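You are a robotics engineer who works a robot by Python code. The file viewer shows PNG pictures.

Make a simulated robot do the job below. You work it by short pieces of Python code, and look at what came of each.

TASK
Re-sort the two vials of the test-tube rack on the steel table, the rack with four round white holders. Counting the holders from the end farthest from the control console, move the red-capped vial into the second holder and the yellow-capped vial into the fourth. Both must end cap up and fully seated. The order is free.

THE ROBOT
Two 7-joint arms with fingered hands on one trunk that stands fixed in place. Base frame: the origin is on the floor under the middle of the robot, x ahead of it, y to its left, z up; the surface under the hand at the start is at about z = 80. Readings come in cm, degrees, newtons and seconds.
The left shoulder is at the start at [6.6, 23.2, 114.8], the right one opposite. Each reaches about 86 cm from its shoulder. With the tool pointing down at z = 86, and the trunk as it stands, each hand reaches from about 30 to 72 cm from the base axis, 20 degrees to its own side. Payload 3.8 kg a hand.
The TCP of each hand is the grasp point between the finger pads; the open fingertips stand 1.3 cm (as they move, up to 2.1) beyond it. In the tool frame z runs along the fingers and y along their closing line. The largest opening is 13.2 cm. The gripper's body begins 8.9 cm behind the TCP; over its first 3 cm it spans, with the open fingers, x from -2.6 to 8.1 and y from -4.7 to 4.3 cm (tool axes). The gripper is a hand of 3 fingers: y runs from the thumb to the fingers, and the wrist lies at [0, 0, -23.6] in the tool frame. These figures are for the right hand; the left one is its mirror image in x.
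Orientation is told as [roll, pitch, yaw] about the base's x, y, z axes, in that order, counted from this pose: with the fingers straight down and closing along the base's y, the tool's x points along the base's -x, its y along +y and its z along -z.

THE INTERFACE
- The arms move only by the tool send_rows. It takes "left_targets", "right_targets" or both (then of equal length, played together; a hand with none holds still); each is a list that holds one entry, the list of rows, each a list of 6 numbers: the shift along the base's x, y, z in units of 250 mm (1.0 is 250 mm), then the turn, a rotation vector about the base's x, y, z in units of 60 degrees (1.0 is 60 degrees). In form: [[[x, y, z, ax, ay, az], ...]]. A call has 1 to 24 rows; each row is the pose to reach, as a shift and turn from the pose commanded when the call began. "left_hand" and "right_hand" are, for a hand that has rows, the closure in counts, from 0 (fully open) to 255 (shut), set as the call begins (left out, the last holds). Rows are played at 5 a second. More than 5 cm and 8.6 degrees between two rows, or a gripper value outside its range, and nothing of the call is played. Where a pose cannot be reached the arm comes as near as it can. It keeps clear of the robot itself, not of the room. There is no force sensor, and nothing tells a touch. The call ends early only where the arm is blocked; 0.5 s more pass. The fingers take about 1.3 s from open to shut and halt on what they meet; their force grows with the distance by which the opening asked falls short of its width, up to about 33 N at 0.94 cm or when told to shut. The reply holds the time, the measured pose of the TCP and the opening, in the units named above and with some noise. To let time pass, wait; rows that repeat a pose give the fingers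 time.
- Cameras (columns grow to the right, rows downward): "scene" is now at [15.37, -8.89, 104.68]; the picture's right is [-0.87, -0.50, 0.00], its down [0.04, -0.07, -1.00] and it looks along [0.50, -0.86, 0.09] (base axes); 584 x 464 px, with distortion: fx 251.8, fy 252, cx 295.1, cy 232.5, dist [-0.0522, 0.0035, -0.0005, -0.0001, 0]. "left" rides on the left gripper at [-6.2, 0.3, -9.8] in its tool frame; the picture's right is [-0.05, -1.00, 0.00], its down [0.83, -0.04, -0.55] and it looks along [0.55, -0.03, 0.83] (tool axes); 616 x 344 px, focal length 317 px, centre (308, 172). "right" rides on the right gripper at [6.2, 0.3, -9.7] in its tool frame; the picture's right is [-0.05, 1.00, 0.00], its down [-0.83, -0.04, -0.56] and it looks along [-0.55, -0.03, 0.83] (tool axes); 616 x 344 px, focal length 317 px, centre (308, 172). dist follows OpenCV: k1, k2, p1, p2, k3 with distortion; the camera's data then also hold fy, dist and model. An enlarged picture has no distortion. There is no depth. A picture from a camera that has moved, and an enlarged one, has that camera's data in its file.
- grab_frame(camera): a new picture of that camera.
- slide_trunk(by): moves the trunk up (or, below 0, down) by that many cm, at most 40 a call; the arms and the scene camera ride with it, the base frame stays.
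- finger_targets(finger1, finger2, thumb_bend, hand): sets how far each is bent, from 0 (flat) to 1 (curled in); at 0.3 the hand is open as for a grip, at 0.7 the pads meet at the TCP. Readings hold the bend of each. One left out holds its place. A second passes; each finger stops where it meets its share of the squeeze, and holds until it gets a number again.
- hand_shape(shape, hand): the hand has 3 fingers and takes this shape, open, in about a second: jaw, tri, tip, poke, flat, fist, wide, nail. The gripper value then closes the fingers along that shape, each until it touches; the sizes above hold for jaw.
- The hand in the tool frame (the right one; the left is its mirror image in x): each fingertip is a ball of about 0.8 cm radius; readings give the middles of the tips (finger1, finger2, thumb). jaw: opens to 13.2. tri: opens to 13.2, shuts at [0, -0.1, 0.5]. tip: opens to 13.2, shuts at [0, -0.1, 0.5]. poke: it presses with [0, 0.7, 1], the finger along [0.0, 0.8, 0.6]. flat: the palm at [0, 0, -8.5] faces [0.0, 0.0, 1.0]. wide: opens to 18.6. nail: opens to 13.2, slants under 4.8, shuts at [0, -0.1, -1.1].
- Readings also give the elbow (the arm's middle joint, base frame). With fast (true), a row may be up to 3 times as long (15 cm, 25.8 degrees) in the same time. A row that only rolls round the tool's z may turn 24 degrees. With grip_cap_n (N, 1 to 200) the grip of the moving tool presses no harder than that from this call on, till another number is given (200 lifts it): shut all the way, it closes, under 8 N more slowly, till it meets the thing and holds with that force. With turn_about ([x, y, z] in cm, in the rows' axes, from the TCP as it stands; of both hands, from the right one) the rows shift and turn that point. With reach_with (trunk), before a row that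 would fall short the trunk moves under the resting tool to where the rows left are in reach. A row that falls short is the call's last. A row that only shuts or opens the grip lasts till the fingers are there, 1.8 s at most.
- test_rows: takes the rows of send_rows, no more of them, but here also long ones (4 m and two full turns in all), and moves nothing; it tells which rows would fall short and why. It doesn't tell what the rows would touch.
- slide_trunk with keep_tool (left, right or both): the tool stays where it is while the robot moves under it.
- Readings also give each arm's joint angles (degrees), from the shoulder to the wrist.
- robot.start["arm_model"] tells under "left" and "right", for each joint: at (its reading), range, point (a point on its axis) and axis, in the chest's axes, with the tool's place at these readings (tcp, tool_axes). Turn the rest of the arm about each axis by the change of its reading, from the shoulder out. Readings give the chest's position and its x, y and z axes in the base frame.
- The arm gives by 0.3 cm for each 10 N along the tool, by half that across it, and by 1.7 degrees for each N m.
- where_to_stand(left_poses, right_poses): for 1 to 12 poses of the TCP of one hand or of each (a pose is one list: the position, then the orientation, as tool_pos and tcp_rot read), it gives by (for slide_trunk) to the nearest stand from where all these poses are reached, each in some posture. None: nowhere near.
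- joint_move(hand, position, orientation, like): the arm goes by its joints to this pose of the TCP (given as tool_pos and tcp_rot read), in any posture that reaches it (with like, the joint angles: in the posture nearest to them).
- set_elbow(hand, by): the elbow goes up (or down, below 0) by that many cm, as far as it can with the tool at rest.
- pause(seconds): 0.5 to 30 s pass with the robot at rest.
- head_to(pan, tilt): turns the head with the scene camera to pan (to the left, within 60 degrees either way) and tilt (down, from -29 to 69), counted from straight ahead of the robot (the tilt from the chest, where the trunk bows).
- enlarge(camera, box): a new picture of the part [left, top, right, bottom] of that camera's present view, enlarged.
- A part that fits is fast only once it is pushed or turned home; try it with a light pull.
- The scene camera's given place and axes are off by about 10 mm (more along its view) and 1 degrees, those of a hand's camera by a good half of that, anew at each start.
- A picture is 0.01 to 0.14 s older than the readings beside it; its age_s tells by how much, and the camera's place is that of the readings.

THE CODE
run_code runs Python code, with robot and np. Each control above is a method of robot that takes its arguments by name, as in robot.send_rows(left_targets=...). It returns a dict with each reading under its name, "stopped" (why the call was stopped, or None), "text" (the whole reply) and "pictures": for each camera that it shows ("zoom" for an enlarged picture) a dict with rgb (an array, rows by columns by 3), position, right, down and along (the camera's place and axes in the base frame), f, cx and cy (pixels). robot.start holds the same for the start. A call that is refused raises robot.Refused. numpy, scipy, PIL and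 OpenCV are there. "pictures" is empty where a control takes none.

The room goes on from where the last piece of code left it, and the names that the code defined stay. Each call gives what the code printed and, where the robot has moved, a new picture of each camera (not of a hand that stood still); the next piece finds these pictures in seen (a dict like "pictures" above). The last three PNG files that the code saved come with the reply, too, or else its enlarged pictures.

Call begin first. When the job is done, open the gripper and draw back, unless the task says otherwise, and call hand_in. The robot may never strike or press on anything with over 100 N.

Request:
begin()

```text
The code runs in /workdir/runs/start0.
time: 0.0
left_tool_pos: [30.04, -4.89, 119.86]
left_tcp_rot: [-0.1, 0.0, 0.0]
left_finger_gap: 13.18
left_shape: jaw
left_bend: [0.3, 0.3, 0.3]
left_fingertips: [[-1.17, 7.46, 0.52], [1.21, 7.39, 0.53], [-0.03, -7.52, 0.31]]
left_joint angles: [137.6, 33.5, -54.4, 94.6, -56.4, 109.9, 13.8]
left_elbow: [34.21, 22.44, 131.66]
right_tool_pos: [36.85, -44.02, 119.59]
right_tcp_rot: [0.0, 0.0, 0.1]
right_finger_gap: 13.19
right_shape: jaw
right_bend: [0.3, 0.3, 0.3]
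right_fingertips: [[1.22, 7.42, 0.52], [-1.26, 7.32, 0.58], [-0.02, -7.52, 0.45]]
right_joint angles: [28.6, 131.0, 9.3, 88.7, -49.0, 105.4, 103.4]
right_elbow: [8.87, -48.12, 133.53]
trunk travel left (down, up): [-42.5, 5.7]
chest position: [2.31, -0.0, 112.85]
chest axes: [[0.9395, 0.0002, -0.3425], [-0.0002, 1.0, 0.0], [0.3425, 0.0001, 0.9395]]
head pan, tilt: [-60.2, -4.9]
at 0 s; pictures: scene, right, left
```

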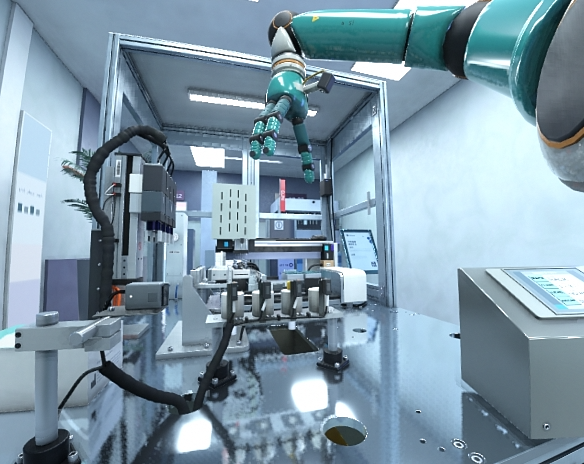

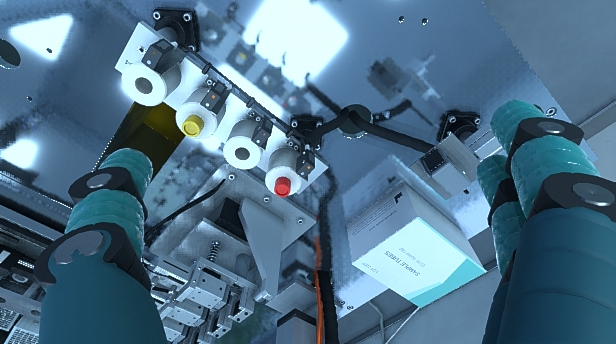

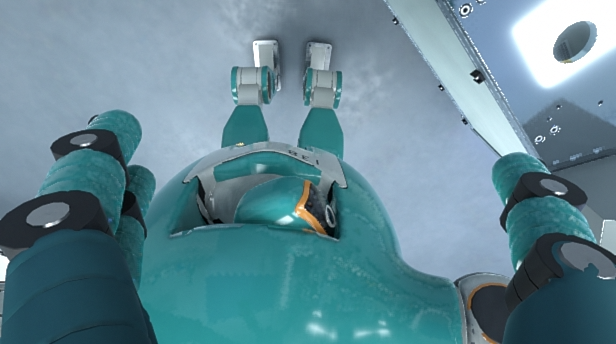

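```python
import numpy as np, cv2
from PIL import Image
print(robot.start.keys())
for k,v in robot.start['pictures'].items():
    print(k,{a:(b if a!='rgb' else b.shape) for a,b in v.items()})
print(robot.start['arm_model'])
r=robot.enlarge(camera='scene',box=[190,240,370,380]); z1=r['pictures']['zoom']; Image.fromarray(z1['rgb']).save('z1.png')
print({a:(b if a!='rgb' else b.shape) for a,b in z1.items()})
r=robot.enlarge(camera='right',box=[100,0,360,220]); z2=r['pictures']['zoom']; Image.fromarray(z2['rgb']).save('z2.png')
print({a:(b if a!='rgb' else b.shape) for a,b in z2.items()})
```

```text
dict_keys(['stopped', 'text', 'time', 'left_tool_pos', 'left_tcp_rot', 'left_finger_gap', 'left_shape', 'left_bend', 'left_fingertips', 'left_joint angles', 'left_elbow', 'right_tool_pos', 'right_tcp_rot', 'right_finger_gap', 'right_shape', 'right_bend', 'right_fingertips', 'right_joint angles', 'right_elbow', 'trunk travel left (down, up)', 'chest position', 'chest axes', 'head pan, tilt', 'pictures', 'arm_model'])
scene {'position': array([ 15.37,  -8.89, 104.68]), 'right': array([-0.8673, -0.4977,  0.    ]), 'down': array([ 0.0427, -0.0744, -0.9963]), 'along': array([ 0.4959, -0.8641,  0.0858]), 'f': 251.8, 'cx': 295.1, 'cy': 232.5, 'fy': 252.0, 'dist': array([-0.0522,  0.0035, -0.0005, -0.0001,  0.    ]), 'model': 'radial', 'age_s': 0.018, 'rgb': (464, 584, 3)}
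right {'position': array([ 30.5 , -43.48, 129.17]), 'right': array([ 0.0532,  0.9986, -0.0015]), 'down': array([ 0.8311, -0.0434,  0.5544]), 'along': array([ 0.5536, -0.0307, -0.8322]), 'f': 316.9, 'cx': 308.0, 'cy': 172.0, 'age_s': 0.023, 'rgb': (344, 616, 3)}
left {'position': array([ 36.37,  -4.4 , 129.59]), 'right': array([ 5.220e-02, -9.986e-01, -1.000e-04]), 'down': array([-0.831 , -0.0435,  0.5545]), 'along': array([-0.5537, -0.0289, -0.8321]), 'f': 316.9, 'cx': 308.0, 'cy': 172.0, 'age_s': 0.041, 'rgb': (344, 616, 3)}
{'left': {'at': [137.57, 33.47, -54.37, 94.61, -56.39, 109.87, 13.81], 'range': [[-66.0, 170.0], [-23.0, 147.0], [-147.0, 147.0], [2.0, 144.0], [-164.0, 164.0], [-115.0, 115.0], [-172.0, 172.0]], 'point': [[2.0, 17.39, 0.0], [3.38, 23.24, 3.39], [9.64, 23.81, 10.74], [23.44, 22.43, 28.78], [22.16, 13.69, 33.42], [15.54, -4.79, 38.34], [17.43, -4.79, 33.18]], 'axis': [[0.0, -0.9553, -0.2955], [-0.7381, -0.1994, 0.6445], [-0.6476, -0.0584, -0.7597], [0.7101, -0.4078, -0.574], [0.3274, 0.913, -0.2435], [0.9122, -0.2382, 0.3333], [-0.3429, 0.0012, 0.9394]], 'slides': [False, False, False, False, False, False, False], 'tcp': [23.64, -4.81, 16.14], 'tool_axes': [[-0.9394, -0.0005, -0.3429], [-0.0001, 1.0, -0.0013], [0.3429, -0.0012, -0.9394]]}, 'right': {'at': [28.62, 131.04, 9.34, 88.66, -48.99, 105.37, 103.35], 'range': [[-66.0, 170.0], [-23.0, 147.0], [-147.0, 147.0], [2.0, 144.0], [-164.0, 164.0], [-115.0, 115.0], [-172.0, 172.0]], 'point': [[2.0, -17.39, 0.0], [2.98, -24.22, 0.24], [1.1, -31.65, 6.13], [-0.91, -48.29, 21.53], [5.99, -48.46, 28.73], [21.98, -43.95, 40.28], [23.87, -43.96, 35.11]], 'axis': [[0.0, -0.9553, 0.2955], [-0.8778, -0.1415, -0.4575], [-0.1936, -0.7689, 0.6094], [-0.5747, 0.5923, 0.5647], [0.7904, 0.2228, 0.5706], [-0.217, 0.9729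, -0.0793], [0.3429, -0.0001, -0.9394]], 'slides': [False, False, False, False, False, False, False], 'tcp': [30.09, -43.96, 18.07], 'tool_axes': [[-0.9394, -0.0001, -0.3429], [-0.0001, 1.0, -0.0001], [0.3429, -0.0001, -0.9394]]}}
{'position': array([ 15.37,  -8.89, 104.68]), 'right': array([-0.8673, -0.4977,  0.    ]), 'down': array([ 0.0427, -0.0744, -0.9963]), 'along': array([ 0.4959, -0.8641,  0.0858]), 'f': 795.7, 'cx': 341.4, 'cy': -20.5, 'age_s': 0.018, 'rgb': (462, 584, 3)}
{'position': array([ 30.5 , -43.48, 129.17]), 'right': array([ 0.0532,  0.9986, -0.0015]), 'down': array([ 0.8311, -0.0434,  0.5544]), 'along': array([ 0.5536, -0.0307, -0.8322]), 'f': 495.6, 'cx': 430.0, 'cy': 268.9, 'age_s': 0.023, 'rgb': (344, 616, 3)}
at 0 s; pictures: z1.png, z2.png
```

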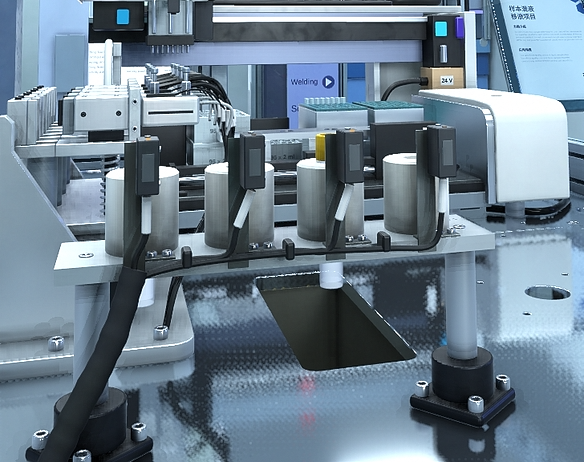

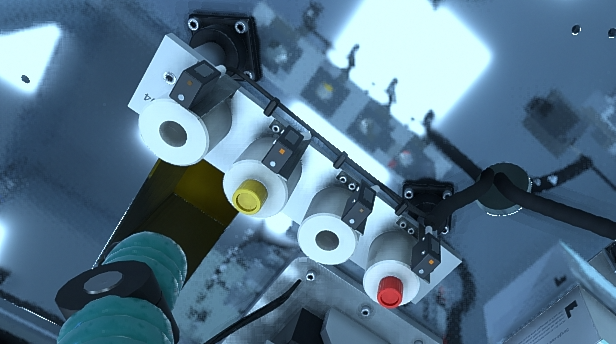

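```python
def ray(p,u,v):
    x=(u-p['cx'])/p['f']; y=(v-p['cy'])/p.get('fy',p['f'])
    if 'dist' in p and p.get('dist') is not None:
        K=np.array([[p['f'],0,p['cx']],[0,p['fy'],p['cy']],[0,0,1]])
        x,y=cv2.undistortPoints(np.array([[[u,v]]],float),K,np.array(p['dist']))[0,0]
    d=np.array(p['along'])+x*np.array(p['right'])+y*np.array(p['down'])
    return np.array(p['position']),d/np.linalg.norm(d)
def tri(*obs):
    A=np.zeros((3,3));b=np.zeros(3);rs=[]
    for p,u,v in obs:
        o,d=ray(p,u,v);M=np.eye(3)-np.outer(d,d);A+=M;b+=M@o;rs.append((o,M))
    X=np.linalg.solve(A,b)
    return X.round(2),[round(float(np.linalg.norm(M@(X-o))),2) for o,M in rs]
def onz(p,u,v,z):
    o,d=ray(p,u,v);return (o+d*(z-o[2])/d[2]).round(2)
def proj(p,X):
    q=np.array(X)-p['position'];z=q@p['along']
    return np.array([p['cx']+p['f']*(q@p['right'])/z,p['cy']+p['f']*(q@p['down'])/z])
print('h4',tri((z1,412,157),(z2,172,133)))
print('h2',tri((z1,238,165),(z2,327,240)))
print('y',tri((z1,327,135),(z2,247,200)))
r=robot.enlarge(camera='scene',box=[215,270,345,340]); z3=r['pictures']['zoom']; Image.fromarray(z3['rgb']).save('z3.png')
r=robot.enlarge(camera='scene',box=[320,200,584,440]); z4=r['pictures']['zoom']; Image.fromarray(z4['rgb']).save('z4.png')
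r=robot.enlarge(camera='right',box=[160,80,340,210]); z5=r['pictures']['zoom']; Image.fromarray(z5['rgb']).save('z5.png')
```

```text
h4 (array([ 39.97, -61.25,  96.95]), [0.31, 0.31])
h2 (array([ 48.66, -52.4 ,  96.94]), [0.28, 0.28])
y (array([ 44.29, -56.77,  98.71]), [0.25, 0.25])
at 0 s; pictures: z3.png, z4.png, z5.png
```

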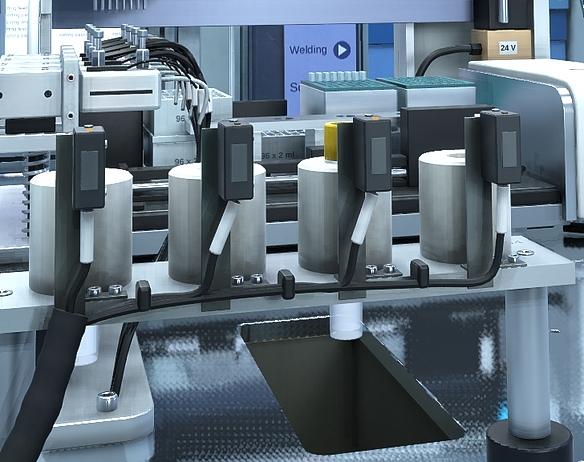

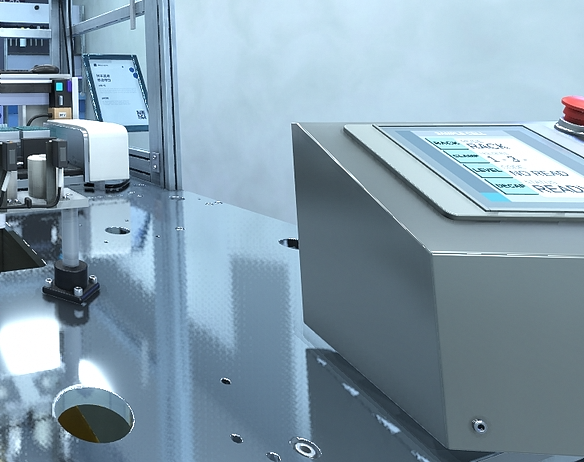

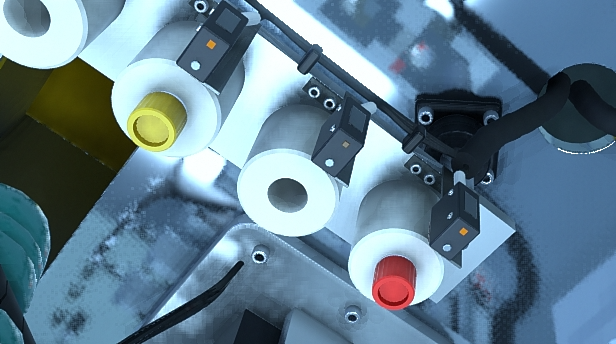

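```python
from scipy.spatial.transform import Rotation as Rot
R0=np.diag([-1.,1,-1])
def Rof(rpy): return Rot.from_euler('xyz',rpy,degrees=True).as_matrix()
cmd={'p':np.array(robot.start['right_tool_pos'],float),'R':Rof([0,0,0])}
last=robot.start
def show(r):
    print('t',r['time'],'stop',r['stopped'],'pos',r['right_tool_pos'],'rot',r['right_tcp_rot'],'gap',r['right_finger_gap'],'tips',r['right_fingertips'],'elb',r['right_elbow'])
def mkrows(p,rpy,step,astep):
    dp=np.array(p,float)-cmd['p']
    Rn=cmd['R'] if rpy is None else Rof(rpy)
    rv=Rot.from_matrix(Rn@cmd['R'].T).as_rotvec(degrees=True)
    n=int(max(1,np.ceil(np.linalg.norm(dp)/step),np.ceil(np.linalg.norm(rv)/astep)))
    n=min(n,23)
    rows=[list(np.r_[dp*(i/n)/25,rv*(i/n)/60]) for i in range(1,n+1)]
    return rows,Rn
def go(p,rpy=None,step=2.0,astep=5,hand=None,hold=1,quiet=False,**kw):
    global last
    rows,Rn=mkrows(p,rpy,step,astep)
    rows=(rows+[rows[-1]]*hold)[:24]
    a=dict(right_targets=[[[float(x) for x in w] for w in rows]],**kw)
    if hand is not None:a['right_hand']=int(hand)
    r=robot.send_rows(**a)
    cmd['p']=np.array(p,float);cmd['R']=Rn;last=r
    if not quiet or r['stopped']: show(r)
    return r
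def grab(c,name=None):
    r=robot.grab_frame(camera=c);p=r['pictures'][c]
    if name: Image.fromarray(p['rgb']).save(name)
    return p
def zoom(c,box,name=None):
    r=robot.enlarge(camera=c,box=[int(b) for b in box]);p=r['pictures']['zoom']
    if name: Image.fromarray(p['rgb']).save(name)
    return p
rows,_=mkrows([45,-53,114],[0,0,-45],2,5)
print(robot.test_rows(right_targets=[rows])['text'])
print(robot.where_to_stand(right_poses=[[53,-48,98,0,0,-45],[40,-61,98,0,0,-45],[53,-48,112,0,0,-45],[40,-61,112,0,0,-45]])['text'])
r=go([45,-53,114],[0,0,-45])
print(r['text'])
print(r['pictures'].keys())
```

```text
every row is in reach
right fingertips at the last pose, as now bent (base frame): [[49.3, -46.9, 113.4], [51.0, -48.6, 113.4], [39.6, -58.2, 113.5]]
by: 0.0
t 2.6 stop None pos [44.81, -53.12, 113.8] rot [-0.1, -0.3, -45.0] gap 13.19 tips [[1.22, 7.42, 0.52], [-1.26, 7.32, 0.58], [-0.02, -7.52, 0.45]] elb [16.34, -45.53, 133.33]
time: 2.6
left_tool_pos: [30.01, -4.87, 119.87]
left_tcp_rot: [-0.1, 0.0, 0.0]
left_finger_gap: 13.18
left_shape: jaw
left_bend: [0.3, 0.3, 0.3]
left_fingertips: [[-1.17, 7.46, 0.52], [1.21, 7.39, 0.53], [-0.03, -7.52, 0.31]]
left_joint angles: [137.4, 33.5, -54.4, 94.7, -56.4, 109.8, 13.8]
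left_elbow: [34.32, 22.59, 132.0]
right_tool_pos: [44.81, -53.12, 113.8]
right_tcp_rot: [-0.1, -0.3, -45.0]
right_finger_gap: 13.19
right_shape: jaw
right_bend: [0.3, 0.3, 0.3]
right_fingertips: [[1.22, 7.42, 0.52], [-1.26, 7.32, 0.58], [-0.02, -7.52, 0.45]]
right_joint angles: [-4.7, 137.6, 12.9, 63.1, -43.5, 93.7, 124.6]
right_elbow: [16.34, -45.53, 133.33]
right joints allow a turn about the tool's z of: [50.0, -300.0]
trunk travel left (down, up): [-42.5, 5.7]
chest position: [2.4, -0.02, 113.01]
chest axes: [[0.9401, 0.0, -0.3408], [0.0, 1.0, -0.0002], [0.3408, 0.0002, 0.9401]]
head pan, tilt: [-60.2, -4.9]
dict_keys([])
at 3 s; pictures: scene, right
```

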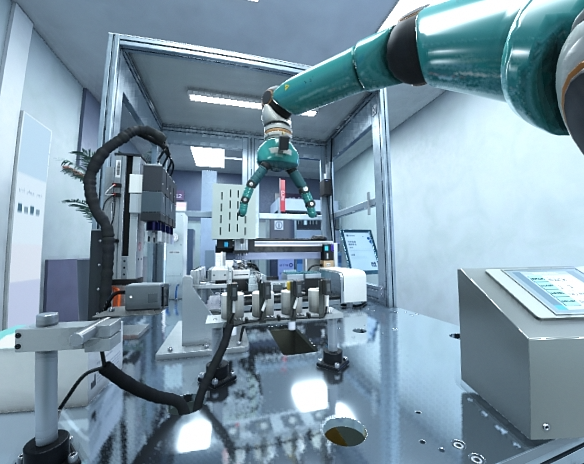

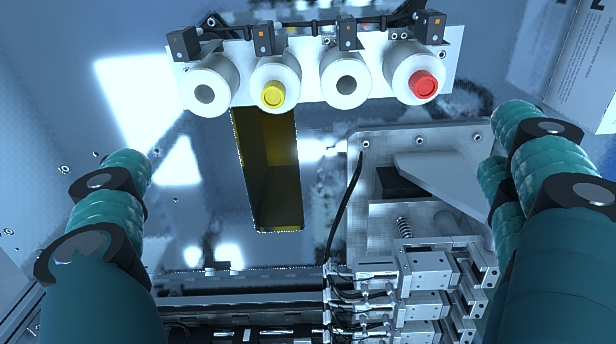

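```python
views=[]
H0={1:np.array([53.0,-48.0,96.95]),2:np.array([48.66,-52.4,96.95]),3:np.array([44.3,-56.8,96.95]),4:np.array([39.97,-61.25,96.95])}
def snap(tag):
    r=robot.grab_frame(camera='right');p=r['pictures']['right']
    v={'tag':tag,'full':p,'pos':np.array(r.get('right_tool_pos',last['right_tool_pos'])),'rot':np.array(r.get('right_tcp_rot',last['right_tcp_rot'])),'z':{},'zr':{}}
    for k,X in H0.items():
        u,w=proj(p,X); d=(X-p['position'])@p['along']; hw=max(52,p['f']*5.5/d); hh=hw*344/616
        if u<15 or u>600 or w<15 or w>330: continue
        l=np.clip(u-hw,0,616-2*hw);t=np.clip(w-hh,0,344-2*hh)
        rr=robot.enlarge(camera='right',box=[int(l),int(t),int(l+2*hw),int(t+2*hh)])
        v['z'][k]=rr['pictures']['zoom']; v['zr'][k]=rr
    views.append(v);return v
def sheet(ims,name,cols=2):
    ims=list(ims)
    h=max(i.shape[0] for i in ims);w=max(i.shape[1] for i in ims)
    rows=(len(ims)+cols-1)//cols
    S=np.zeros((rows*h,cols*w,3),np.uint8)
    for i,im in enumerate(ims): S[i//cols*h:i//cols*h+im.shape[0],i%cols*w:i%cols*w+im.shape[1]]=im
    Image.fromarray(S).save(name)
v=snap('a')
print(robot.grab_frame(camera='right')['text'])
for k,z in v['z'].items(): print(k,z['position'],z['along'],z['f'],z['cx'],z['cy'])
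sheet([z['rgb'] for z in v['z'].values()],'s.png')
```

```text
taken
1 [ 40.67 -48.38 123.6 ] [ 0.3753 -0.4156 -0.8285] 1490.3 -216.3 639.9
2 [ 40.67 -48.38 123.6 ] [ 0.3753 -0.4156 -0.8285] 1493.5 128.9 622.0
3 [ 40.67 -48.38 123.6 ] [ 0.3753 -0.4156 -0.8285] 1493.5 475.3 603.2
4 [ 40.67 -48.38 123.6 ] [ 0.3753 -0.4156 -0.8285] 1514.2 819.2 587.7
at 3 s; pictures: s.png
```

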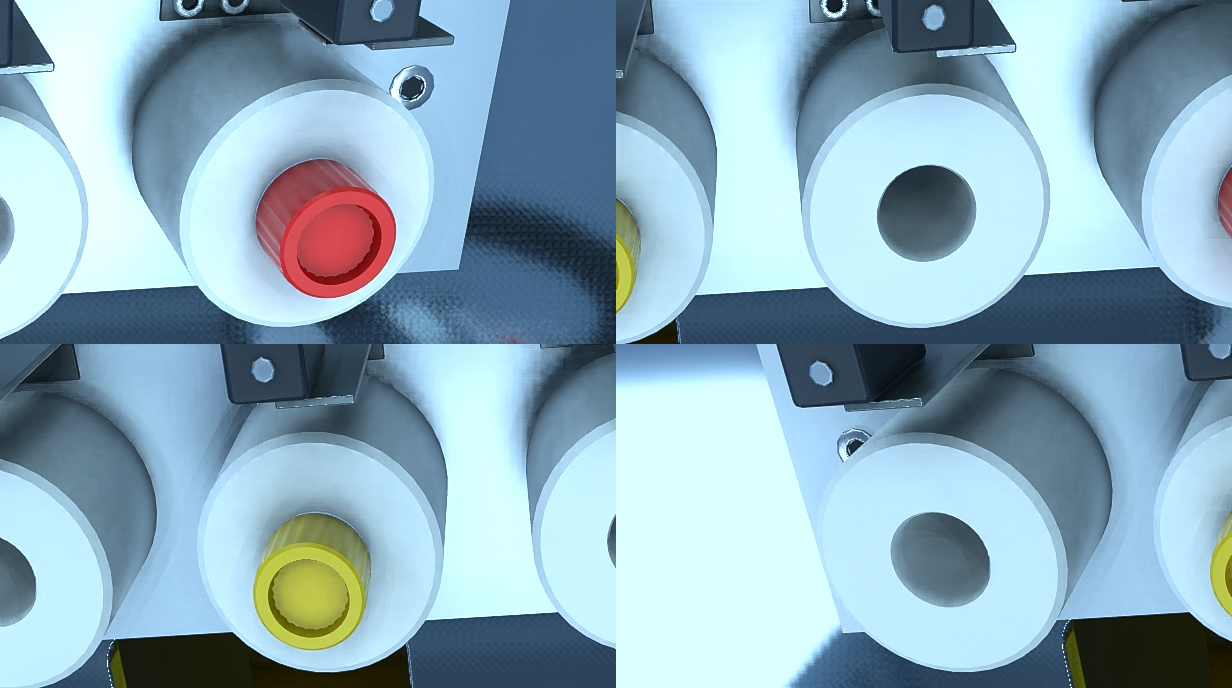

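```python
poses=[([46,-56,107],[0,0,-45]),([43,-52,107],[0,0,-45]),([46,-56,109],[0,0,-90]),([46,-56,109],[0,0,-135]),([46,-56,109],[0,0,-5]),([46,-55,109],[0,0,-45])]
for i,(p,rp) in enumerate(poses):
    rows,_=mkrows(p,rp,2,7)
    t=robot.test_rows(right_targets=[rows])['text']
    if 'every row is in reach' not in t: print(i,t); continue
    go(p,rp,astep=7,hold=2)
    r=robot.pause(seconds=0.5); last=r; show(r)
    v=snap('v%d'%i)
sheet([v['full']['rgb'] for v in views[1:]],'s.png')
```

```text
t 4.0 stop None pos [45.86, -55.93, 106.91] rot [0.0, -0.2, -44.9] gap 13.19 tips [[1.22, 7.42, 0.52], [-1.26, 7.32, 0.58], [-0.02, -7.52, 0.45]] elb [17.31, -47.04, 131.22]
t 4.5 stop None pos [45.86, -55.93, 106.9] rot [0.0, -0.2, -44.9] gap 13.19 tips [[1.22, 7.42, 0.52], [-1.26, 7.32, 0.58], [-0.02, -7.52, 0.45]] elb [17.31, -47.04, 131.22]
t 5.7 stop None pos [42.74, -52.04, 107.03] rot [0.0, -0.2, -44.9] gap 13.19 tips [[1.22, 7.42, 0.52], [-1.26, 7.32, 0.58], [-0.02, -7.52, 0.45]] elb [12.79, -48.96, 131.21]
t 6.2 stop None pos [42.75, -52.03, 107.06] rot [0.0, -0.2, -44.9] gap 13.19 tips [[1.22, 7.42, 0.52], [-1.26, 7.32, 0.58], [-0.02, -7.52, 0.45]] elb [12.79, -48.96, 131.21]
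t 8.3 stop None pos [45.95, -56.11, 108.89] rot [0.1, -0.3, -90.1] gap 13.19 tips [[1.22, 7.42, 0.52], [-1.26, 7.32, 0.58], [-0.02, -7.52, 0.45]] elb [18.09, -45.48, 132.32]
t 8.8 stop None pos [45.94, -56.1, 108.91] rot [0.2, -0.3, -90.0] gap 13.19 tips [[1.22, 7.42, 0.52], [-1.26, 7.32, 0.58], [-0.02, -7.52, 0.45]] elb [18.09, -45.48, 132.32]
3 right hand would fall short: row 4, 5, 6, 7 (row 4: joint 2, 7 at its end (1 is at the shoulder); short by 0.3 cm and 8.0 degrees; another posture of the arm reaches the last pose; with reach_with the robot looks for a place from which the rows are in reach)
right fingertips at the last pose, as now bent (base frame): [[52.0, -60.3, 108.4], [50.3, -62.0, 108.4], [40.6, -50.6, 108.5]]
t 11.9 stop None pos [45.92, -56.06, 108.89] rot [-0.1, -0.1, -4.8] gap 13.19 tips [[1.22, 7.42, 0.52], [-1.26, 7.32, 0.58], [-0.02, -7.52, 0.45]] elb [17.41, -47.33, 130.57]
t 12.4 stop None pos [45.92, -56.07, 108.88] rot [-0.1, 0.0, -5.0] gap 13.19 tips [[1.22, 7.42, 0.52], [-1.26, 7.32, 0.58], [-0.02, -7.52, 0.45]] elb [17.41, -47.33, 130.57]
t 14.1 stop None pos [46.0, -54.82, 108.95] rot [-0.1, -0.1, -45.1] gap 13.19 tips [[1.22, 7.42, 0.52], [-1.26, 7.32, 0.58], [-0.02, -7.52, 0.45]] elb [17.21, -46.66, 131.45]
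t 14.6 stop None pos [45.99, -54.83, 108.96] rot [-0.2, -0.1, -44.9] gap 13.19 tips [[1.22, 7.42, 0.52], [-1.26, 7.32, 0.58], [-0.02, -7.52, 0.45]] elb [17.21, -46.66, 131.45]
at 15 s; pictures: scene, right, s.png
```

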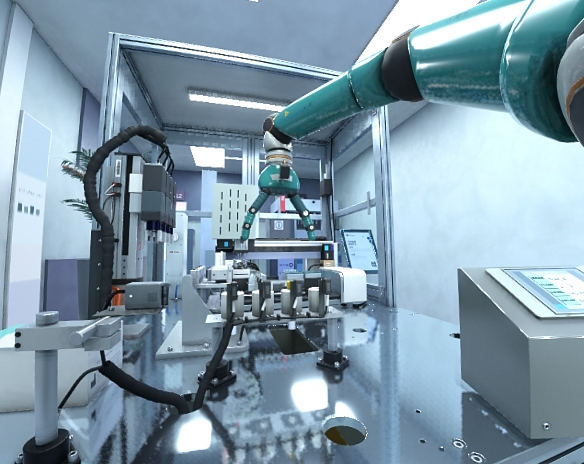

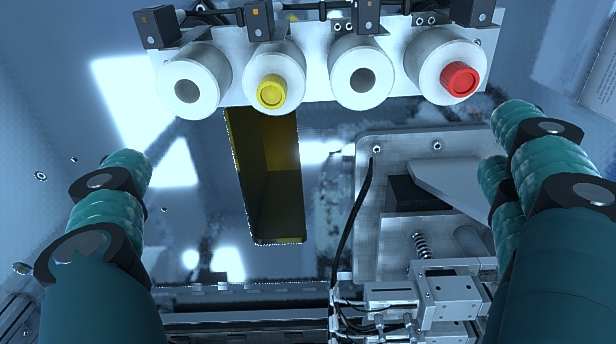

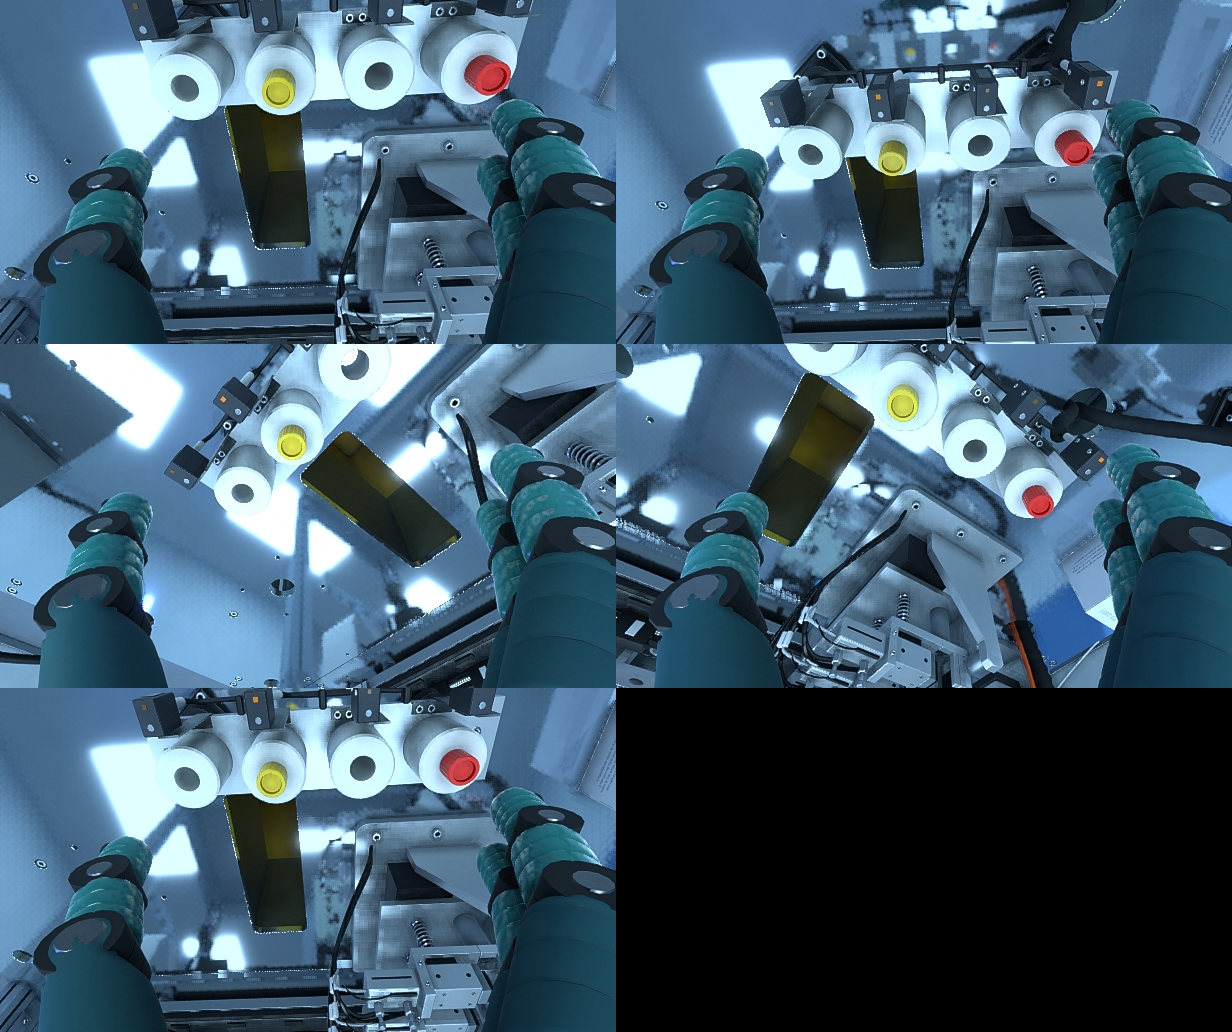

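```python
from scipy.ndimage import map_coordinates, gaussian_filter
from scipy.optimize import least_squares
def hole_edge(z,X):
    g=gaussian_filter(z['rgb'].astype(float).mean(2),0.7)
    c=proj(z,X); d=(X-z['position'])@z['along']; rp=z['f']*0.87/d
    m=(g<170).astype(np.uint8)
    n,lab,st,cen=cv2.connectedComponentsWithStats(m)
    best=None
    for i in range(1,n):
        if 0.5<st[i,4]/(np.pi*rp*rp)<1.6:
            dd=np.linalg.norm(cen[i]-c)
            if dd<1.5*rp and (best is None or dd<best[0]): best=(dd,i)
    if best is None: return None
    c=cen[best[1]]; pts=[]
    for a in np.linspace(0,2*np.pi,48,endpoint=False):
        rr=np.arange(1.6*rp,0.5*rp,-0.25)
        xs=c[0]+rr*np.cos(a);ys=c[1]+rr*np.sin(a)
        if ys.min()<1 or ys.max()>342: continue
        pr=map_coordinates(g,[ys,xs],order=1)
        gr=-np.gradient(pr); j=np.argmax(gr)
        if gr[j]<2: continue
        lo,hi=max(j-6,0),j+7;w=np.clip(gr[lo:hi],0,None)
        r_=(rr[lo:hi]*w).sum()/w.sum()
        pts.append([c[0]+r_*np.cos(a),c[1]+r_*np.sin(a)])
    return np.array(pts)
obs=[];ims=[]
for vi,v in enumerate(views):
    for k in (2,4):
        if k in v['z']:
            e=hole_edge(v['z'][k],H0[k]); im=v['z'][k]['rgb'].copy()
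            if e is not None:
                obs.append((vi,k,v['z'][k],e))
                for p in e: cv2.circle(im,tuple(np.round(p).astype(int)),1,(255,0,0),-1)
            ims.append(im[:,150:470])
sheet(ims,'s.png',4)
def corr(p,dl):
    Rc=np.c_[p['right'],p['down'],p['along']]
    U,_,Vt=np.linalg.svd(Rc);Rc=U@Vt
    Rn=Rc@Rot.from_rotvec(dl[3:6],degrees=True).as_matrix()
    q=dict(p);q['position']=p['position']+Rc@dl[:3];q['right'],q['down'],q['along']=Rn.T
    return q
def back(p,e,z):
    d=p['along']+np.outer((e[:,0]-p['cx'])/p['f'],p['right'])+np.outer((e[:,1]-p['cy'])/p['f'],p['down'])
    return p['position']+d*((z-p['position'][2])/d[:,2])[:,None]
def res(x):
    out=[]
    for vi,k,z,e in obs:
        P=back(corr(z,x[:6]),e,x[10]); c=x[6:8] if k==2 else x[8:10]
        out.append((np.linalg.norm(P[:,:2]-c,axis=1)-x[11])/0.02/np.sqrt(len(e)/3))
    out.append(x[:3]/0.4);out.append(x[3:6]/0.5)
    return np.concatenate(out)
x0=np.r_[np.zeros(6),48.66,-52.4,39.97,-61.25,96.95,0.87]
s=least_squares(res,x0,loss='soft_l1');print(s.x.round(3),s.cost)
print(np.sqrt(np.diag(np.linalg.inv(s.jac.T@s.jac))).round(3))
def circfit(P):
    A=np.c_[2*P[:,0],2*P[:,1],np.ones(len(P))];b=(P[:,:2]**2).sum(1)
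    q=np.linalg.lstsq(A,b,rcond=None)[0];return q[0],q[1],np.sqrt(q[2]+q[0]**2+q[1]**2)
for vi,k,z,e in obs:
    print(vi,k,np.round(circfit(back(corr(z,s.x[:6]),e,s.x[10])),3),np.round(circfit(back(z,e,s.x[10])),3))
DL=s.x[:6].copy()
```

```text
[-3.1700e-01 -1.0700e-01  6.3000e-02  7.6100e-01 -4.1900e-01  1.0620e+00
  4.8934e+01 -5.3022e+01  3.9881e+01 -6.1897e+01  9.5915e+01  9.2200e-01] 52.94373891892074
[0.058 0.232 0.342 0.112 0.13  0.156 0.023 0.025 0.029 0.032 0.415 0.005]
0 2 [ 48.93  -53.02    0.922] [ 49.516 -53.068   0.932]
0 4 [ 39.879 -61.917   0.919] [ 40.569 -62.244   0.932]
1 2 [ 48.92  -53.018   0.925] [ 49.406 -52.973   0.935]
1 4 [ 39.85  -61.921   0.919] [ 40.43  -62.161   0.933]
2 2 [ 48.924 -53.049   0.922] [ 49.551 -52.999   0.936]
2 4 [ 39.882 -61.889   0.916] [ 40.582 -62.168   0.934]
3 4 [ 39.838 -61.879   0.923] [ 40.199 -62.535   0.94 ]
4 2 [ 48.891 -53.037   0.924] [ 49.316 -52.658   0.935]
5 2 [ 49.041 -52.965   0.924] [ 49.558 -52.954   0.933]
5 4 [ 39.98  -61.869   0.92 ] [ 40.593 -62.142   0.933]
at 15 s; pictures: s.png
```

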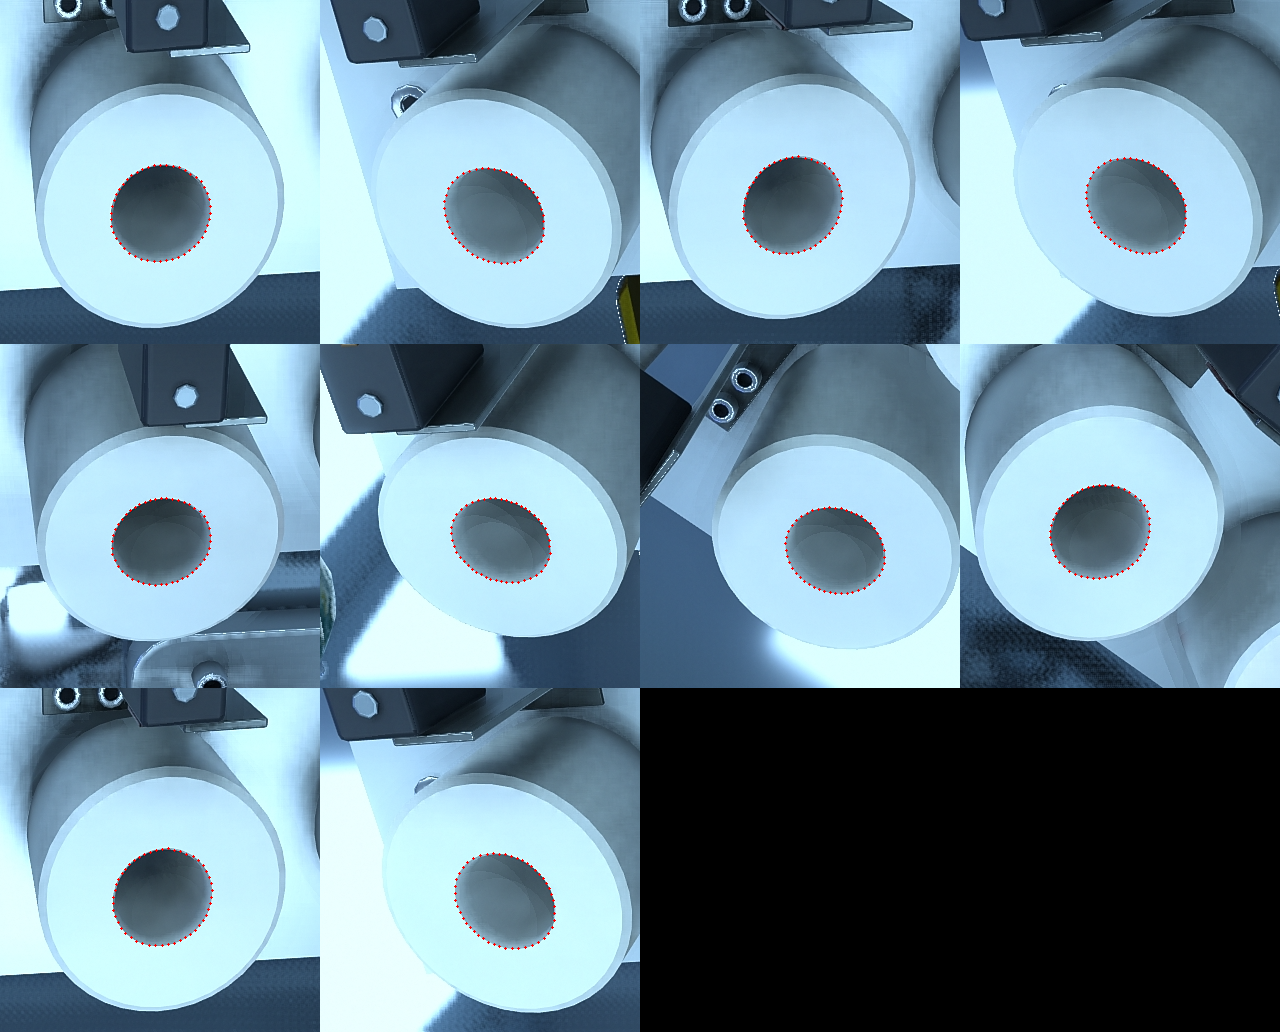

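```python
def tilt(ax,ay,yaw=-45):
    # tilt about the yawed frame's axes
    R=Rof([0,0,yaw])@Rot.from_rotvec([ax,ay,0],degrees=True).as_matrix()
    return Rot.from_matrix(R).as_euler('xyz',degrees=True)
poses=[([45,-56.5,108],tilt(0,20)),([44,-56,108],tilt(0,-15)),([45,-56.5,109],tilt(20,5)),([45,-56.5,109],tilt(-20,5)),([45,-55.5,108],tilt(0,0))]
n0=len(views)
for i,(p,rp) in enumerate(poses):
    rows,_=mkrows(p,rp,2,5)
    t=robot.test_rows(right_targets=[rows])['text']
    if 'every row is in reach' not in t: print(i,t); continue
    go(p,rp,astep=5,hold=2,quiet=True)
    r=robot.pause(seconds=0.5); last=r; show(r)
    v=snap('t%d'%i)
sheet([v['full']['rgb'] for v in views[n0:]],'s.png')
for vi in range(n0,len(views)):
    v=views[vi]
    for k in (2,4):
        if k in v['z']:
            e=hole_edge(v['z'][k],H0[k]+[0.3,-0.3,-0.8])
            if e is not None: obs.append((vi,k,v['z'][k],e))
s=least_squares(res,s.x,loss='soft_l1');np.set_printoptions(suppress=True);print(s.x.round(3),s.cost)
print(np.sqrt(np.diag(np.linalg.inv(s.jac.T@s.jac))).round(3))
for vi,k,z,e in obs:
    print(vi,k,np.round(circfit(back(corr(z,s.x[:6]),e,s.x[10])),3))
```

```text
0 right hand would fall short: row 5 (row 5: joint 2, 6 at its end (1 is at the shoulder); short by 0.3 cm and 3.0 degrees; another posture of the arm reaches the last pose; with reach_with the robot looks for a place from which the rows are in reach)
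right fingertips at the last pose, as now bent (base frame): [[49.2, -50.3, 107.8], [50.8, -51.9, 107.0], [39.5, -61.6, 107.5]]
t 16.6 stop None pos [43.8, -55.89, 107.87] rot [0.0, -15.1, -45.1] gap 13.19 tips [[1.22, 7.42, 0.52], [-1.26, 7.32, 0.58], [-0.02, -7.52, 0.45]] elb [9.89, -50.59, 129.92]
t 18.7 stop None pos [44.99, -56.32, 108.91] rot [20.0, 4.8, -44.1] gap 13.19 tips [[1.22, 7.42, 0.52], [-1.26, 7.32, 0.58], [-0.02, -7.52, 0.45]] elb [13.67, -50.9, 127.59]
t 21.4 stop None pos [44.98, -56.29, 108.94] rot [-20.2, 4.7, -46.1] gap 13.19 tips [[1.22, 7.42, 0.52], [-1.26, 7.32, 0.58], [-0.02, -7.52, 0.45]] elb [23.6, -42.65, 130.08]
t 23.4 stop None pos [45.04, -55.45, 107.93] rot [-0.2, -0.2, -45.1] gap 13.19 tips [[1.22, 7.42, 0.52], [-1.26, 7.32, 0.58], [-0.02, -7.52, 0.45]] elb [16.01, -48.57, 129.49]
[ -0.348   0.269  -0.474   0.651  -0.351   0.947  48.889 -53.011  39.93
 -61.829  96.805   0.913] 155.5111349650275
[0.052 0.049 0.04  0.097 0.113 0.1   0.023 0.023 0.024 0.028 0.035 0.004]
0 2 [ 48.89  -53.036   0.915]
0 4 [ 39.931 -61.885   0.912]
1 2 [ 48.851 -53.044   0.916]
1 4 [ 39.9   -61.872   0.91 ]
2 2 [ 48.838 -53.027   0.913]
2 4 [ 39.911 -61.798   0.907]
3 4 [ 39.886 -61.832   0.915]
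4 2 [ 48.848 -53.08    0.915]
5 2 [ 48.987 -52.986   0.915]
5 4 [ 40.035 -61.824   0.911]
6 2 [ 48.939 -53.031   0.919]
6 4 [ 39.978 -61.863   0.909]
7 2 [ 48.873 -52.943   0.917]
7 4 [ 39.94  -61.817   0.905]
8 2 [ 48.98  -52.953   0.873]
8 4 [ 39.958 -61.719   0.911]
9 2 [ 48.85  -52.985   0.918]
9 4 [ 39.856 -61.819   0.911]
at 23 s; pictures: scene, right, s.png
```

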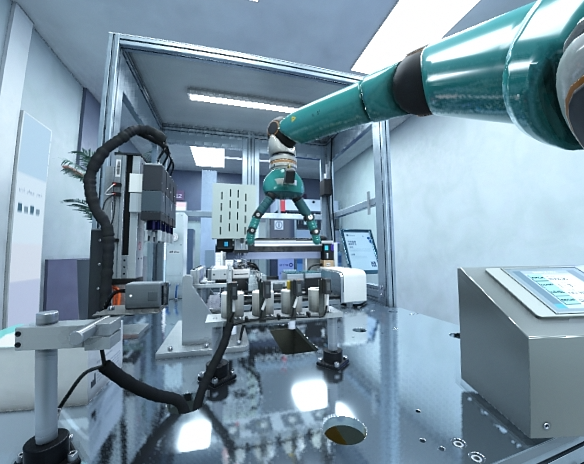

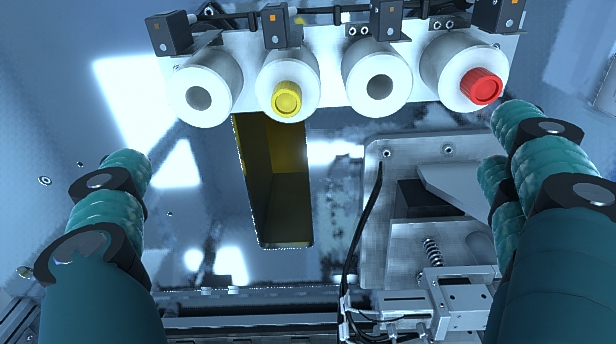

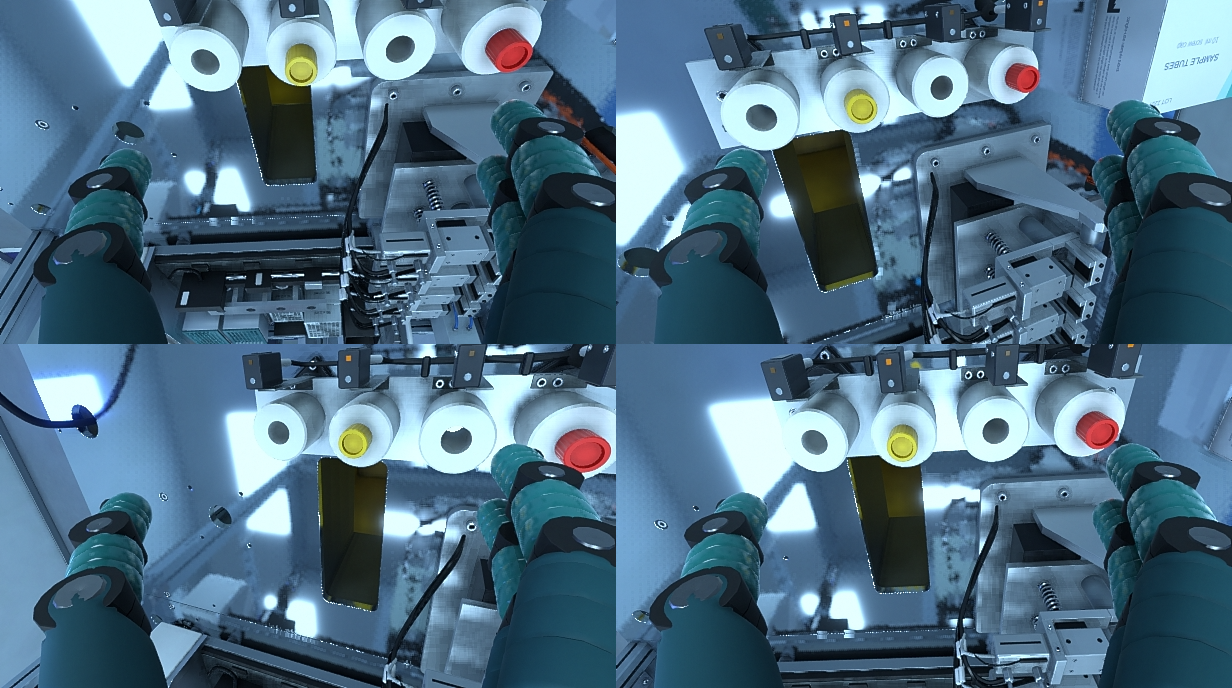

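```python
obs=[o for o in obs if not (o[0]==8 and o[1]==2)]
s=least_squares(res,s.x,loss='soft_l1');print(s.x.round(3));DL=s.x[:6].copy()
H={2:np.r_[s.x[6:8],s.x[10]],4:np.r_[s.x[8:10],s.x[10]]}
H[3]=(H[2]+H[4])/2;H[1]=H[2]+(H[2]-H[3]);ZH=s.x[10]
U=(H[2]-H[4]);U/=np.linalg.norm(U);N=np.array([-U[1],U[0],0]);print(H,U,N)
def capmask(rgb,col):
    a=rgb.astype(float)
    if col=='r': return a[...,0]-(a[...,1]+a[...,2])/2
    return (a[...,0]+a[...,1])/2-a[...,2]
def cap_outline(z,col,th=15):
    m=(gaussian_filter(capmask(z['rgb'],col),0.7)>th).astype(np.uint8)
    cs,_=cv2.findContours(m,cv2.RETR_EXTERNAL,cv2.CHAIN_APPROX_NONE)
    c=max(cs,key=cv2.contourArea)[:,0,:].astype(float);return c
ang=np.linspace(0,2*np.pi,60,endpoint=False)
def projs(p,X):
    q=X-p['position'];z=q@p['along']
    return np.c_[p['cx']+p['f']*(q@p['right'])/z,p['cy']+p['f']*(q@p['down'])/z]
dirs=np.c_[np.cos(ang),np.sin(ang)]
def cylpts(c,r,z0,z1):
    return np.r_[np.c_[c[0]+r*np.cos(ang),c[1]+r*np.sin(ang),np.full(60,z0)],np.c_[c[0]+r*np.cos(ang),c[1]+r*np.sin(ang),np.full(60,z1)]]
for k,col in ((1,'r'),(3,'y')):
    ob=[(corr(v['z'][k],DL),cap_outline(v['z'][k],col)) for v in views if k in v['z']]
    ob=[(p,c) for p,c in ob if c[:,0].min()>2 and c[:,0].max()<613 and c[:,1].min()>2 and c[:,1].max()<341]
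    def rs(x):
        return np.concatenate([((projs(p,cylpts(x[:2],x[2],x[3],x[4]))@dirs.T).max(0)-(c@dirs.T).max(0)-0.5) for p,c in ob])
    q=least_squares(rs,np.r_[H[k][:2],0.88,ZH,ZH+1.8],loss='soft_l1',f_scale=2);print(k,q.x.round(3),np.std(q.fun),len(ob))
# sensor corners, seen in views 0 and 2 (holder 2)
a=corr(views[0]['z'][2],DL);b=corr(views[2]['z'][2],DL)
for nm,pa,pb in (('bracket tip',(399,48),(416,76)),('sensor screw',(317,17),(335,52)),('sensor corner',(279,52),(293,81))):
    X,e=tri((a,*pa),(b,*pb));d=X-H[2];print(nm,X,e,'u',round(d@U,2),'n',round(d@N,2))
for sh in ('jaw','tri','tip'):
    r=robot.hand_shape(shape=sh,hand='right');print(sh,r['right_fingertips'])
    for g in (100,150,180,200,220):
        r=go(cmd['p'],hand=g,quiet=True);print('  ',g,r['right_finger_gap'],r['right_fingertips'],r['right_bend'])
    grab('right',sh+'.png')
    r=go(cmd['p'],hand=0,quiet=True)
```

```text
[ -0.378   0.324  -0.564   0.686  -0.295   0.972  48.883 -53.016  39.913
 -61.843  96.854   0.916]
{2: array([ 48.88291904, -53.01551496,  96.8536482 ]), 4: array([ 39.91307827, -61.84283686,  96.8536482 ]), 3: array([ 44.39799865, -57.42917591,  96.8536482 ]), 1: array([ 53.36783942, -48.601854  ,  96.8536482 ])} [0.71274641 0.70142181 0.        ] [-0.70142181  0.71274641  0.        ]
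1 [ 53.41  -48.553   1.004  97.023  98.674] 3.158136137142298 9
3 [ 44.451 -57.582   1.015  96.76   98.398] 2.722697065599361 7
bracket tip [ 47.33 -49.82  99.17] [0.02, 0.02] u 1.13 n 3.37
sensor screw [ 45.91 -50.32  99.57] [0.01, 0.01] u -0.23 n 4.01
sensor corner [ 45.89 -51.11  99.29] [0.02, 0.02] u -0.8 n 3.46
jaw [[1.22, 7.42, 0.52], [-1.26, 7.32, 0.58], [-0.02, -7.52, 0.45]]
   100 7.68 [[1.14, 4.59, 0.45], [-1.16, 4.48, 0.51], [-0.02, -4.8, 0.42]] [0.48, 0.48, 0.46]
   150 5.34 [[1.14, 3.51, 0.55], [-1.16, 3.51, 0.51], [0.05, -3.6, 0.37]] [0.54, 0.54, 0.54]
   180 3.97 [[1.22, 2.73, 0.5], [-1.22, 2.63, 0.5], [0.0, -2.77, 0.34]] [0.59, 0.59, 0.58]
   200 2.82 [[1.23, 2.18, 0.43], [-1.2, 2.16, 0.55], [-0.03, -2.31, 0.38]] [0.62, 0.62, 0.62]
   220 1.75 [[1.19, 1.74, 0.44], [-1.14, 1.72, 0.47], [-0.1, -1.7, 0.35]] [0.65, 0.65, 0.65]
tri [[1.3, 7.42, 0.54], [-1.16, 7.38, 0.48], [0.01, -7.55, 0.41]]
   100 7.93 [[1.23, 4.71, 0.45], [-1.19, 4.64, 0.45], [0.0, -4.94, 0.41]] [0.46, 0.46, 0.46]
   150 5.28 [[1.15, 3.38, 0.52], [-1.2, 3.44, 0.51], [0.0, -3.6, 0.43]] [0.54, 0.54, 0.54]
   180 3.76 [[1.19, 2.73, 0.58], [-1.23, 2.77, 0.61], [-0.02, -2.79, 0.47]] [0.58, 0.58, 0.59]
   200 2.83 [[1.26, 2.18, 0.52], [-1.18, 2.16, 0.52], [0.01, -2.31, 0.4]] [0.62, 0.62, 0.61]
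   220 1.86 [[1.19, 1.56, 0.44], [-1.25, 1.61, 0.59], [0.04, -1.66, 0.4]] [0.65, 0.65, 0.65]
tip [[1.1, 7.42, 0.48], [-1.17, 7.37, 0.46], [-0.03, -7.55, 0.43]]
   100 7.82 [[1.14, 4.71, 0.53], [-1.23, 4.74, 0.48], [0.0, -4.89, 0.4]] [0.46, 0.46, 0.47]
   150 5.33 [[1.25, 3.49, 0.48], [-1.18, 3.47, 0.52], [-0.03, -3.65, 0.38]] [0.54, 0.54, 0.54]
   180 4.01 [[1.14, 2.72, 0.53], [-1.21, 2.69, 0.5], [0.04, -2.76, 0.32]] [0.59, 0.59, 0.58]
   200 2.75 [[1.17, 2.24, 0.55], [-1.17, 2.23, 0.52], [-0.01, -2.29, 0.41]] [0.62, 0.62, 0.61]
   220 1.9 [[1.2, 1.7, 0.52], [-1.17, 1.71, 0.49], [-0.05, -1.83, 0.37]] [0.65, 0.65, 0.64]
at 51 s; pictures: scene, jaw.png, tri.png, tip.png
```

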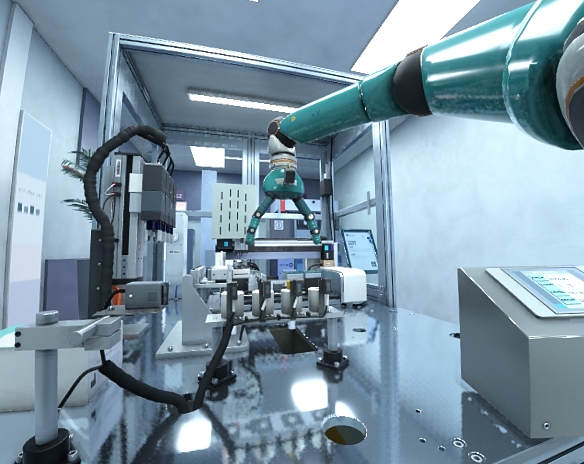

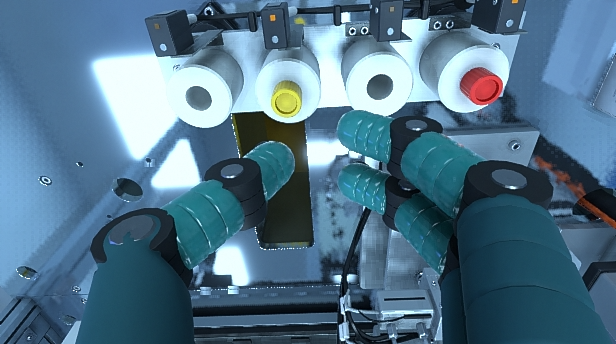

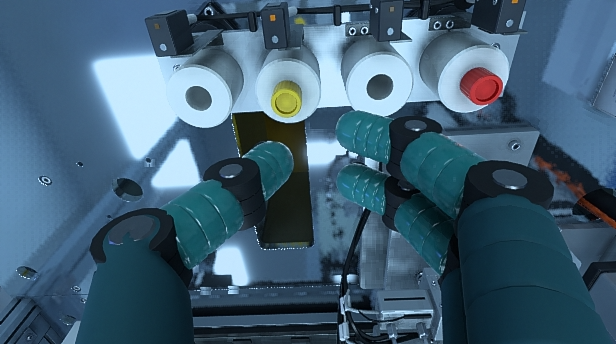

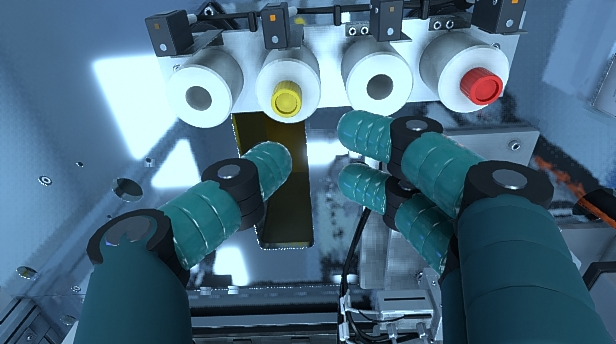

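```python
r=robot.hand_shape(shape='jaw',hand='right')
YAW=-45.45
def meas(n=2):
    global last
    ps=[];rs=[]
    for i in range(n):
        r=robot.pause(seconds=0.5);ps.append(r['right_tool_pos']);rs.append(r['right_tcp_rot']);last=r
    return np.mean(ps,0),np.mean(rs,0)
def settle(p,rpy=None,it=2,tol=0.04):
    rpy=[0,0,YAW] if rpy is None else rpy
    for i in range(it):
        mp,mr=meas(1)
        e=np.array(p)-mp; Re=Rof(rpy)@Rof(mr).T
        ea=np.linalg.norm(Rot.from_matrix(Re).as_rotvec(degrees=True))
        if np.linalg.norm(e)<tol and ea<0.15: break
        go(cmd['p']+e,Rot.from_matrix(Re@cmd['R']).as_euler('xyz',degrees=True),quiet=True)
    mp,mr=meas(1);print('settled',mp.round(2),mr.round(2),'err',(mp-p).round(2),'cmd-meas',(cmd['p']-mp).round(2))
    return mp,mr
T1=H[1]-0.22*U
go([T1[0],T1[1],106],[0,0,YAW],hand=165)
go([T1[0],T1[1],101.5],step=1.0)
settle([T1[0],T1[1],101.5])
def zat(c,X,half,name=None,dl=None):
    p=grab(c); 
    u,w=proj(corr(p,DL) if c=='right' else p,X); d=(np.array(X)-p['position'])@p['along']
    Hh,W=p['rgb'].shape[:2]
    hw=min(max(W/12,p['f']*half/d),W/2);hh=hw*Hh/W
    l=np.clip(u-hw,0,W-2*hw);t=np.clip(w-hh,0,Hh-2*hh)
    return zoom(c,[l,t,l+2*hw,t+2*hh],name)
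zs=zat('scene',H[1]+[0,0,1],9,'zs.png')
zr=zat('right',H[1]+[0,0,1],6)
im=zr['rgb'].copy()
for q in projs(corr(zr,DL),cylpts(H[1],0.95,ZH,98.5)): cv2.circle(im,tuple(np.round(q).astype(int)),1,(0,0,0),-1)
Image.fromarray(im).save('zr.png')
```

```text
t 53.3 stop None pos [53.16, -48.67, 105.79] rot [0.2, -0.2, -45.2] gap 4.64 tips [[1.23, 2.78, 0.55], [-1.16, 2.8, 0.49], [-0.01, -3.41, 0.38]] elb [23.88, -43.17, 129.21]
t 54.7 stop None pos [53.16, -48.74, 101.16] rot [0.1, -0.2, -45.2] gap 4.63 tips [[1.11, 3.1, 0.53], [-1.24, 3.17, 0.49], [-0.01, -3.23, 0.37]] elb [23.73, -43.84, 128.07]
settled [ 53.29 -48.9  101.38] [ -0.2   0.1 -45.3] err [ 0.08 -0.14 -0.12] cmd-meas [ 0.09 -0.02  0.27]
at 57 s; pictures: scene, right, zs.png, zr.png
```

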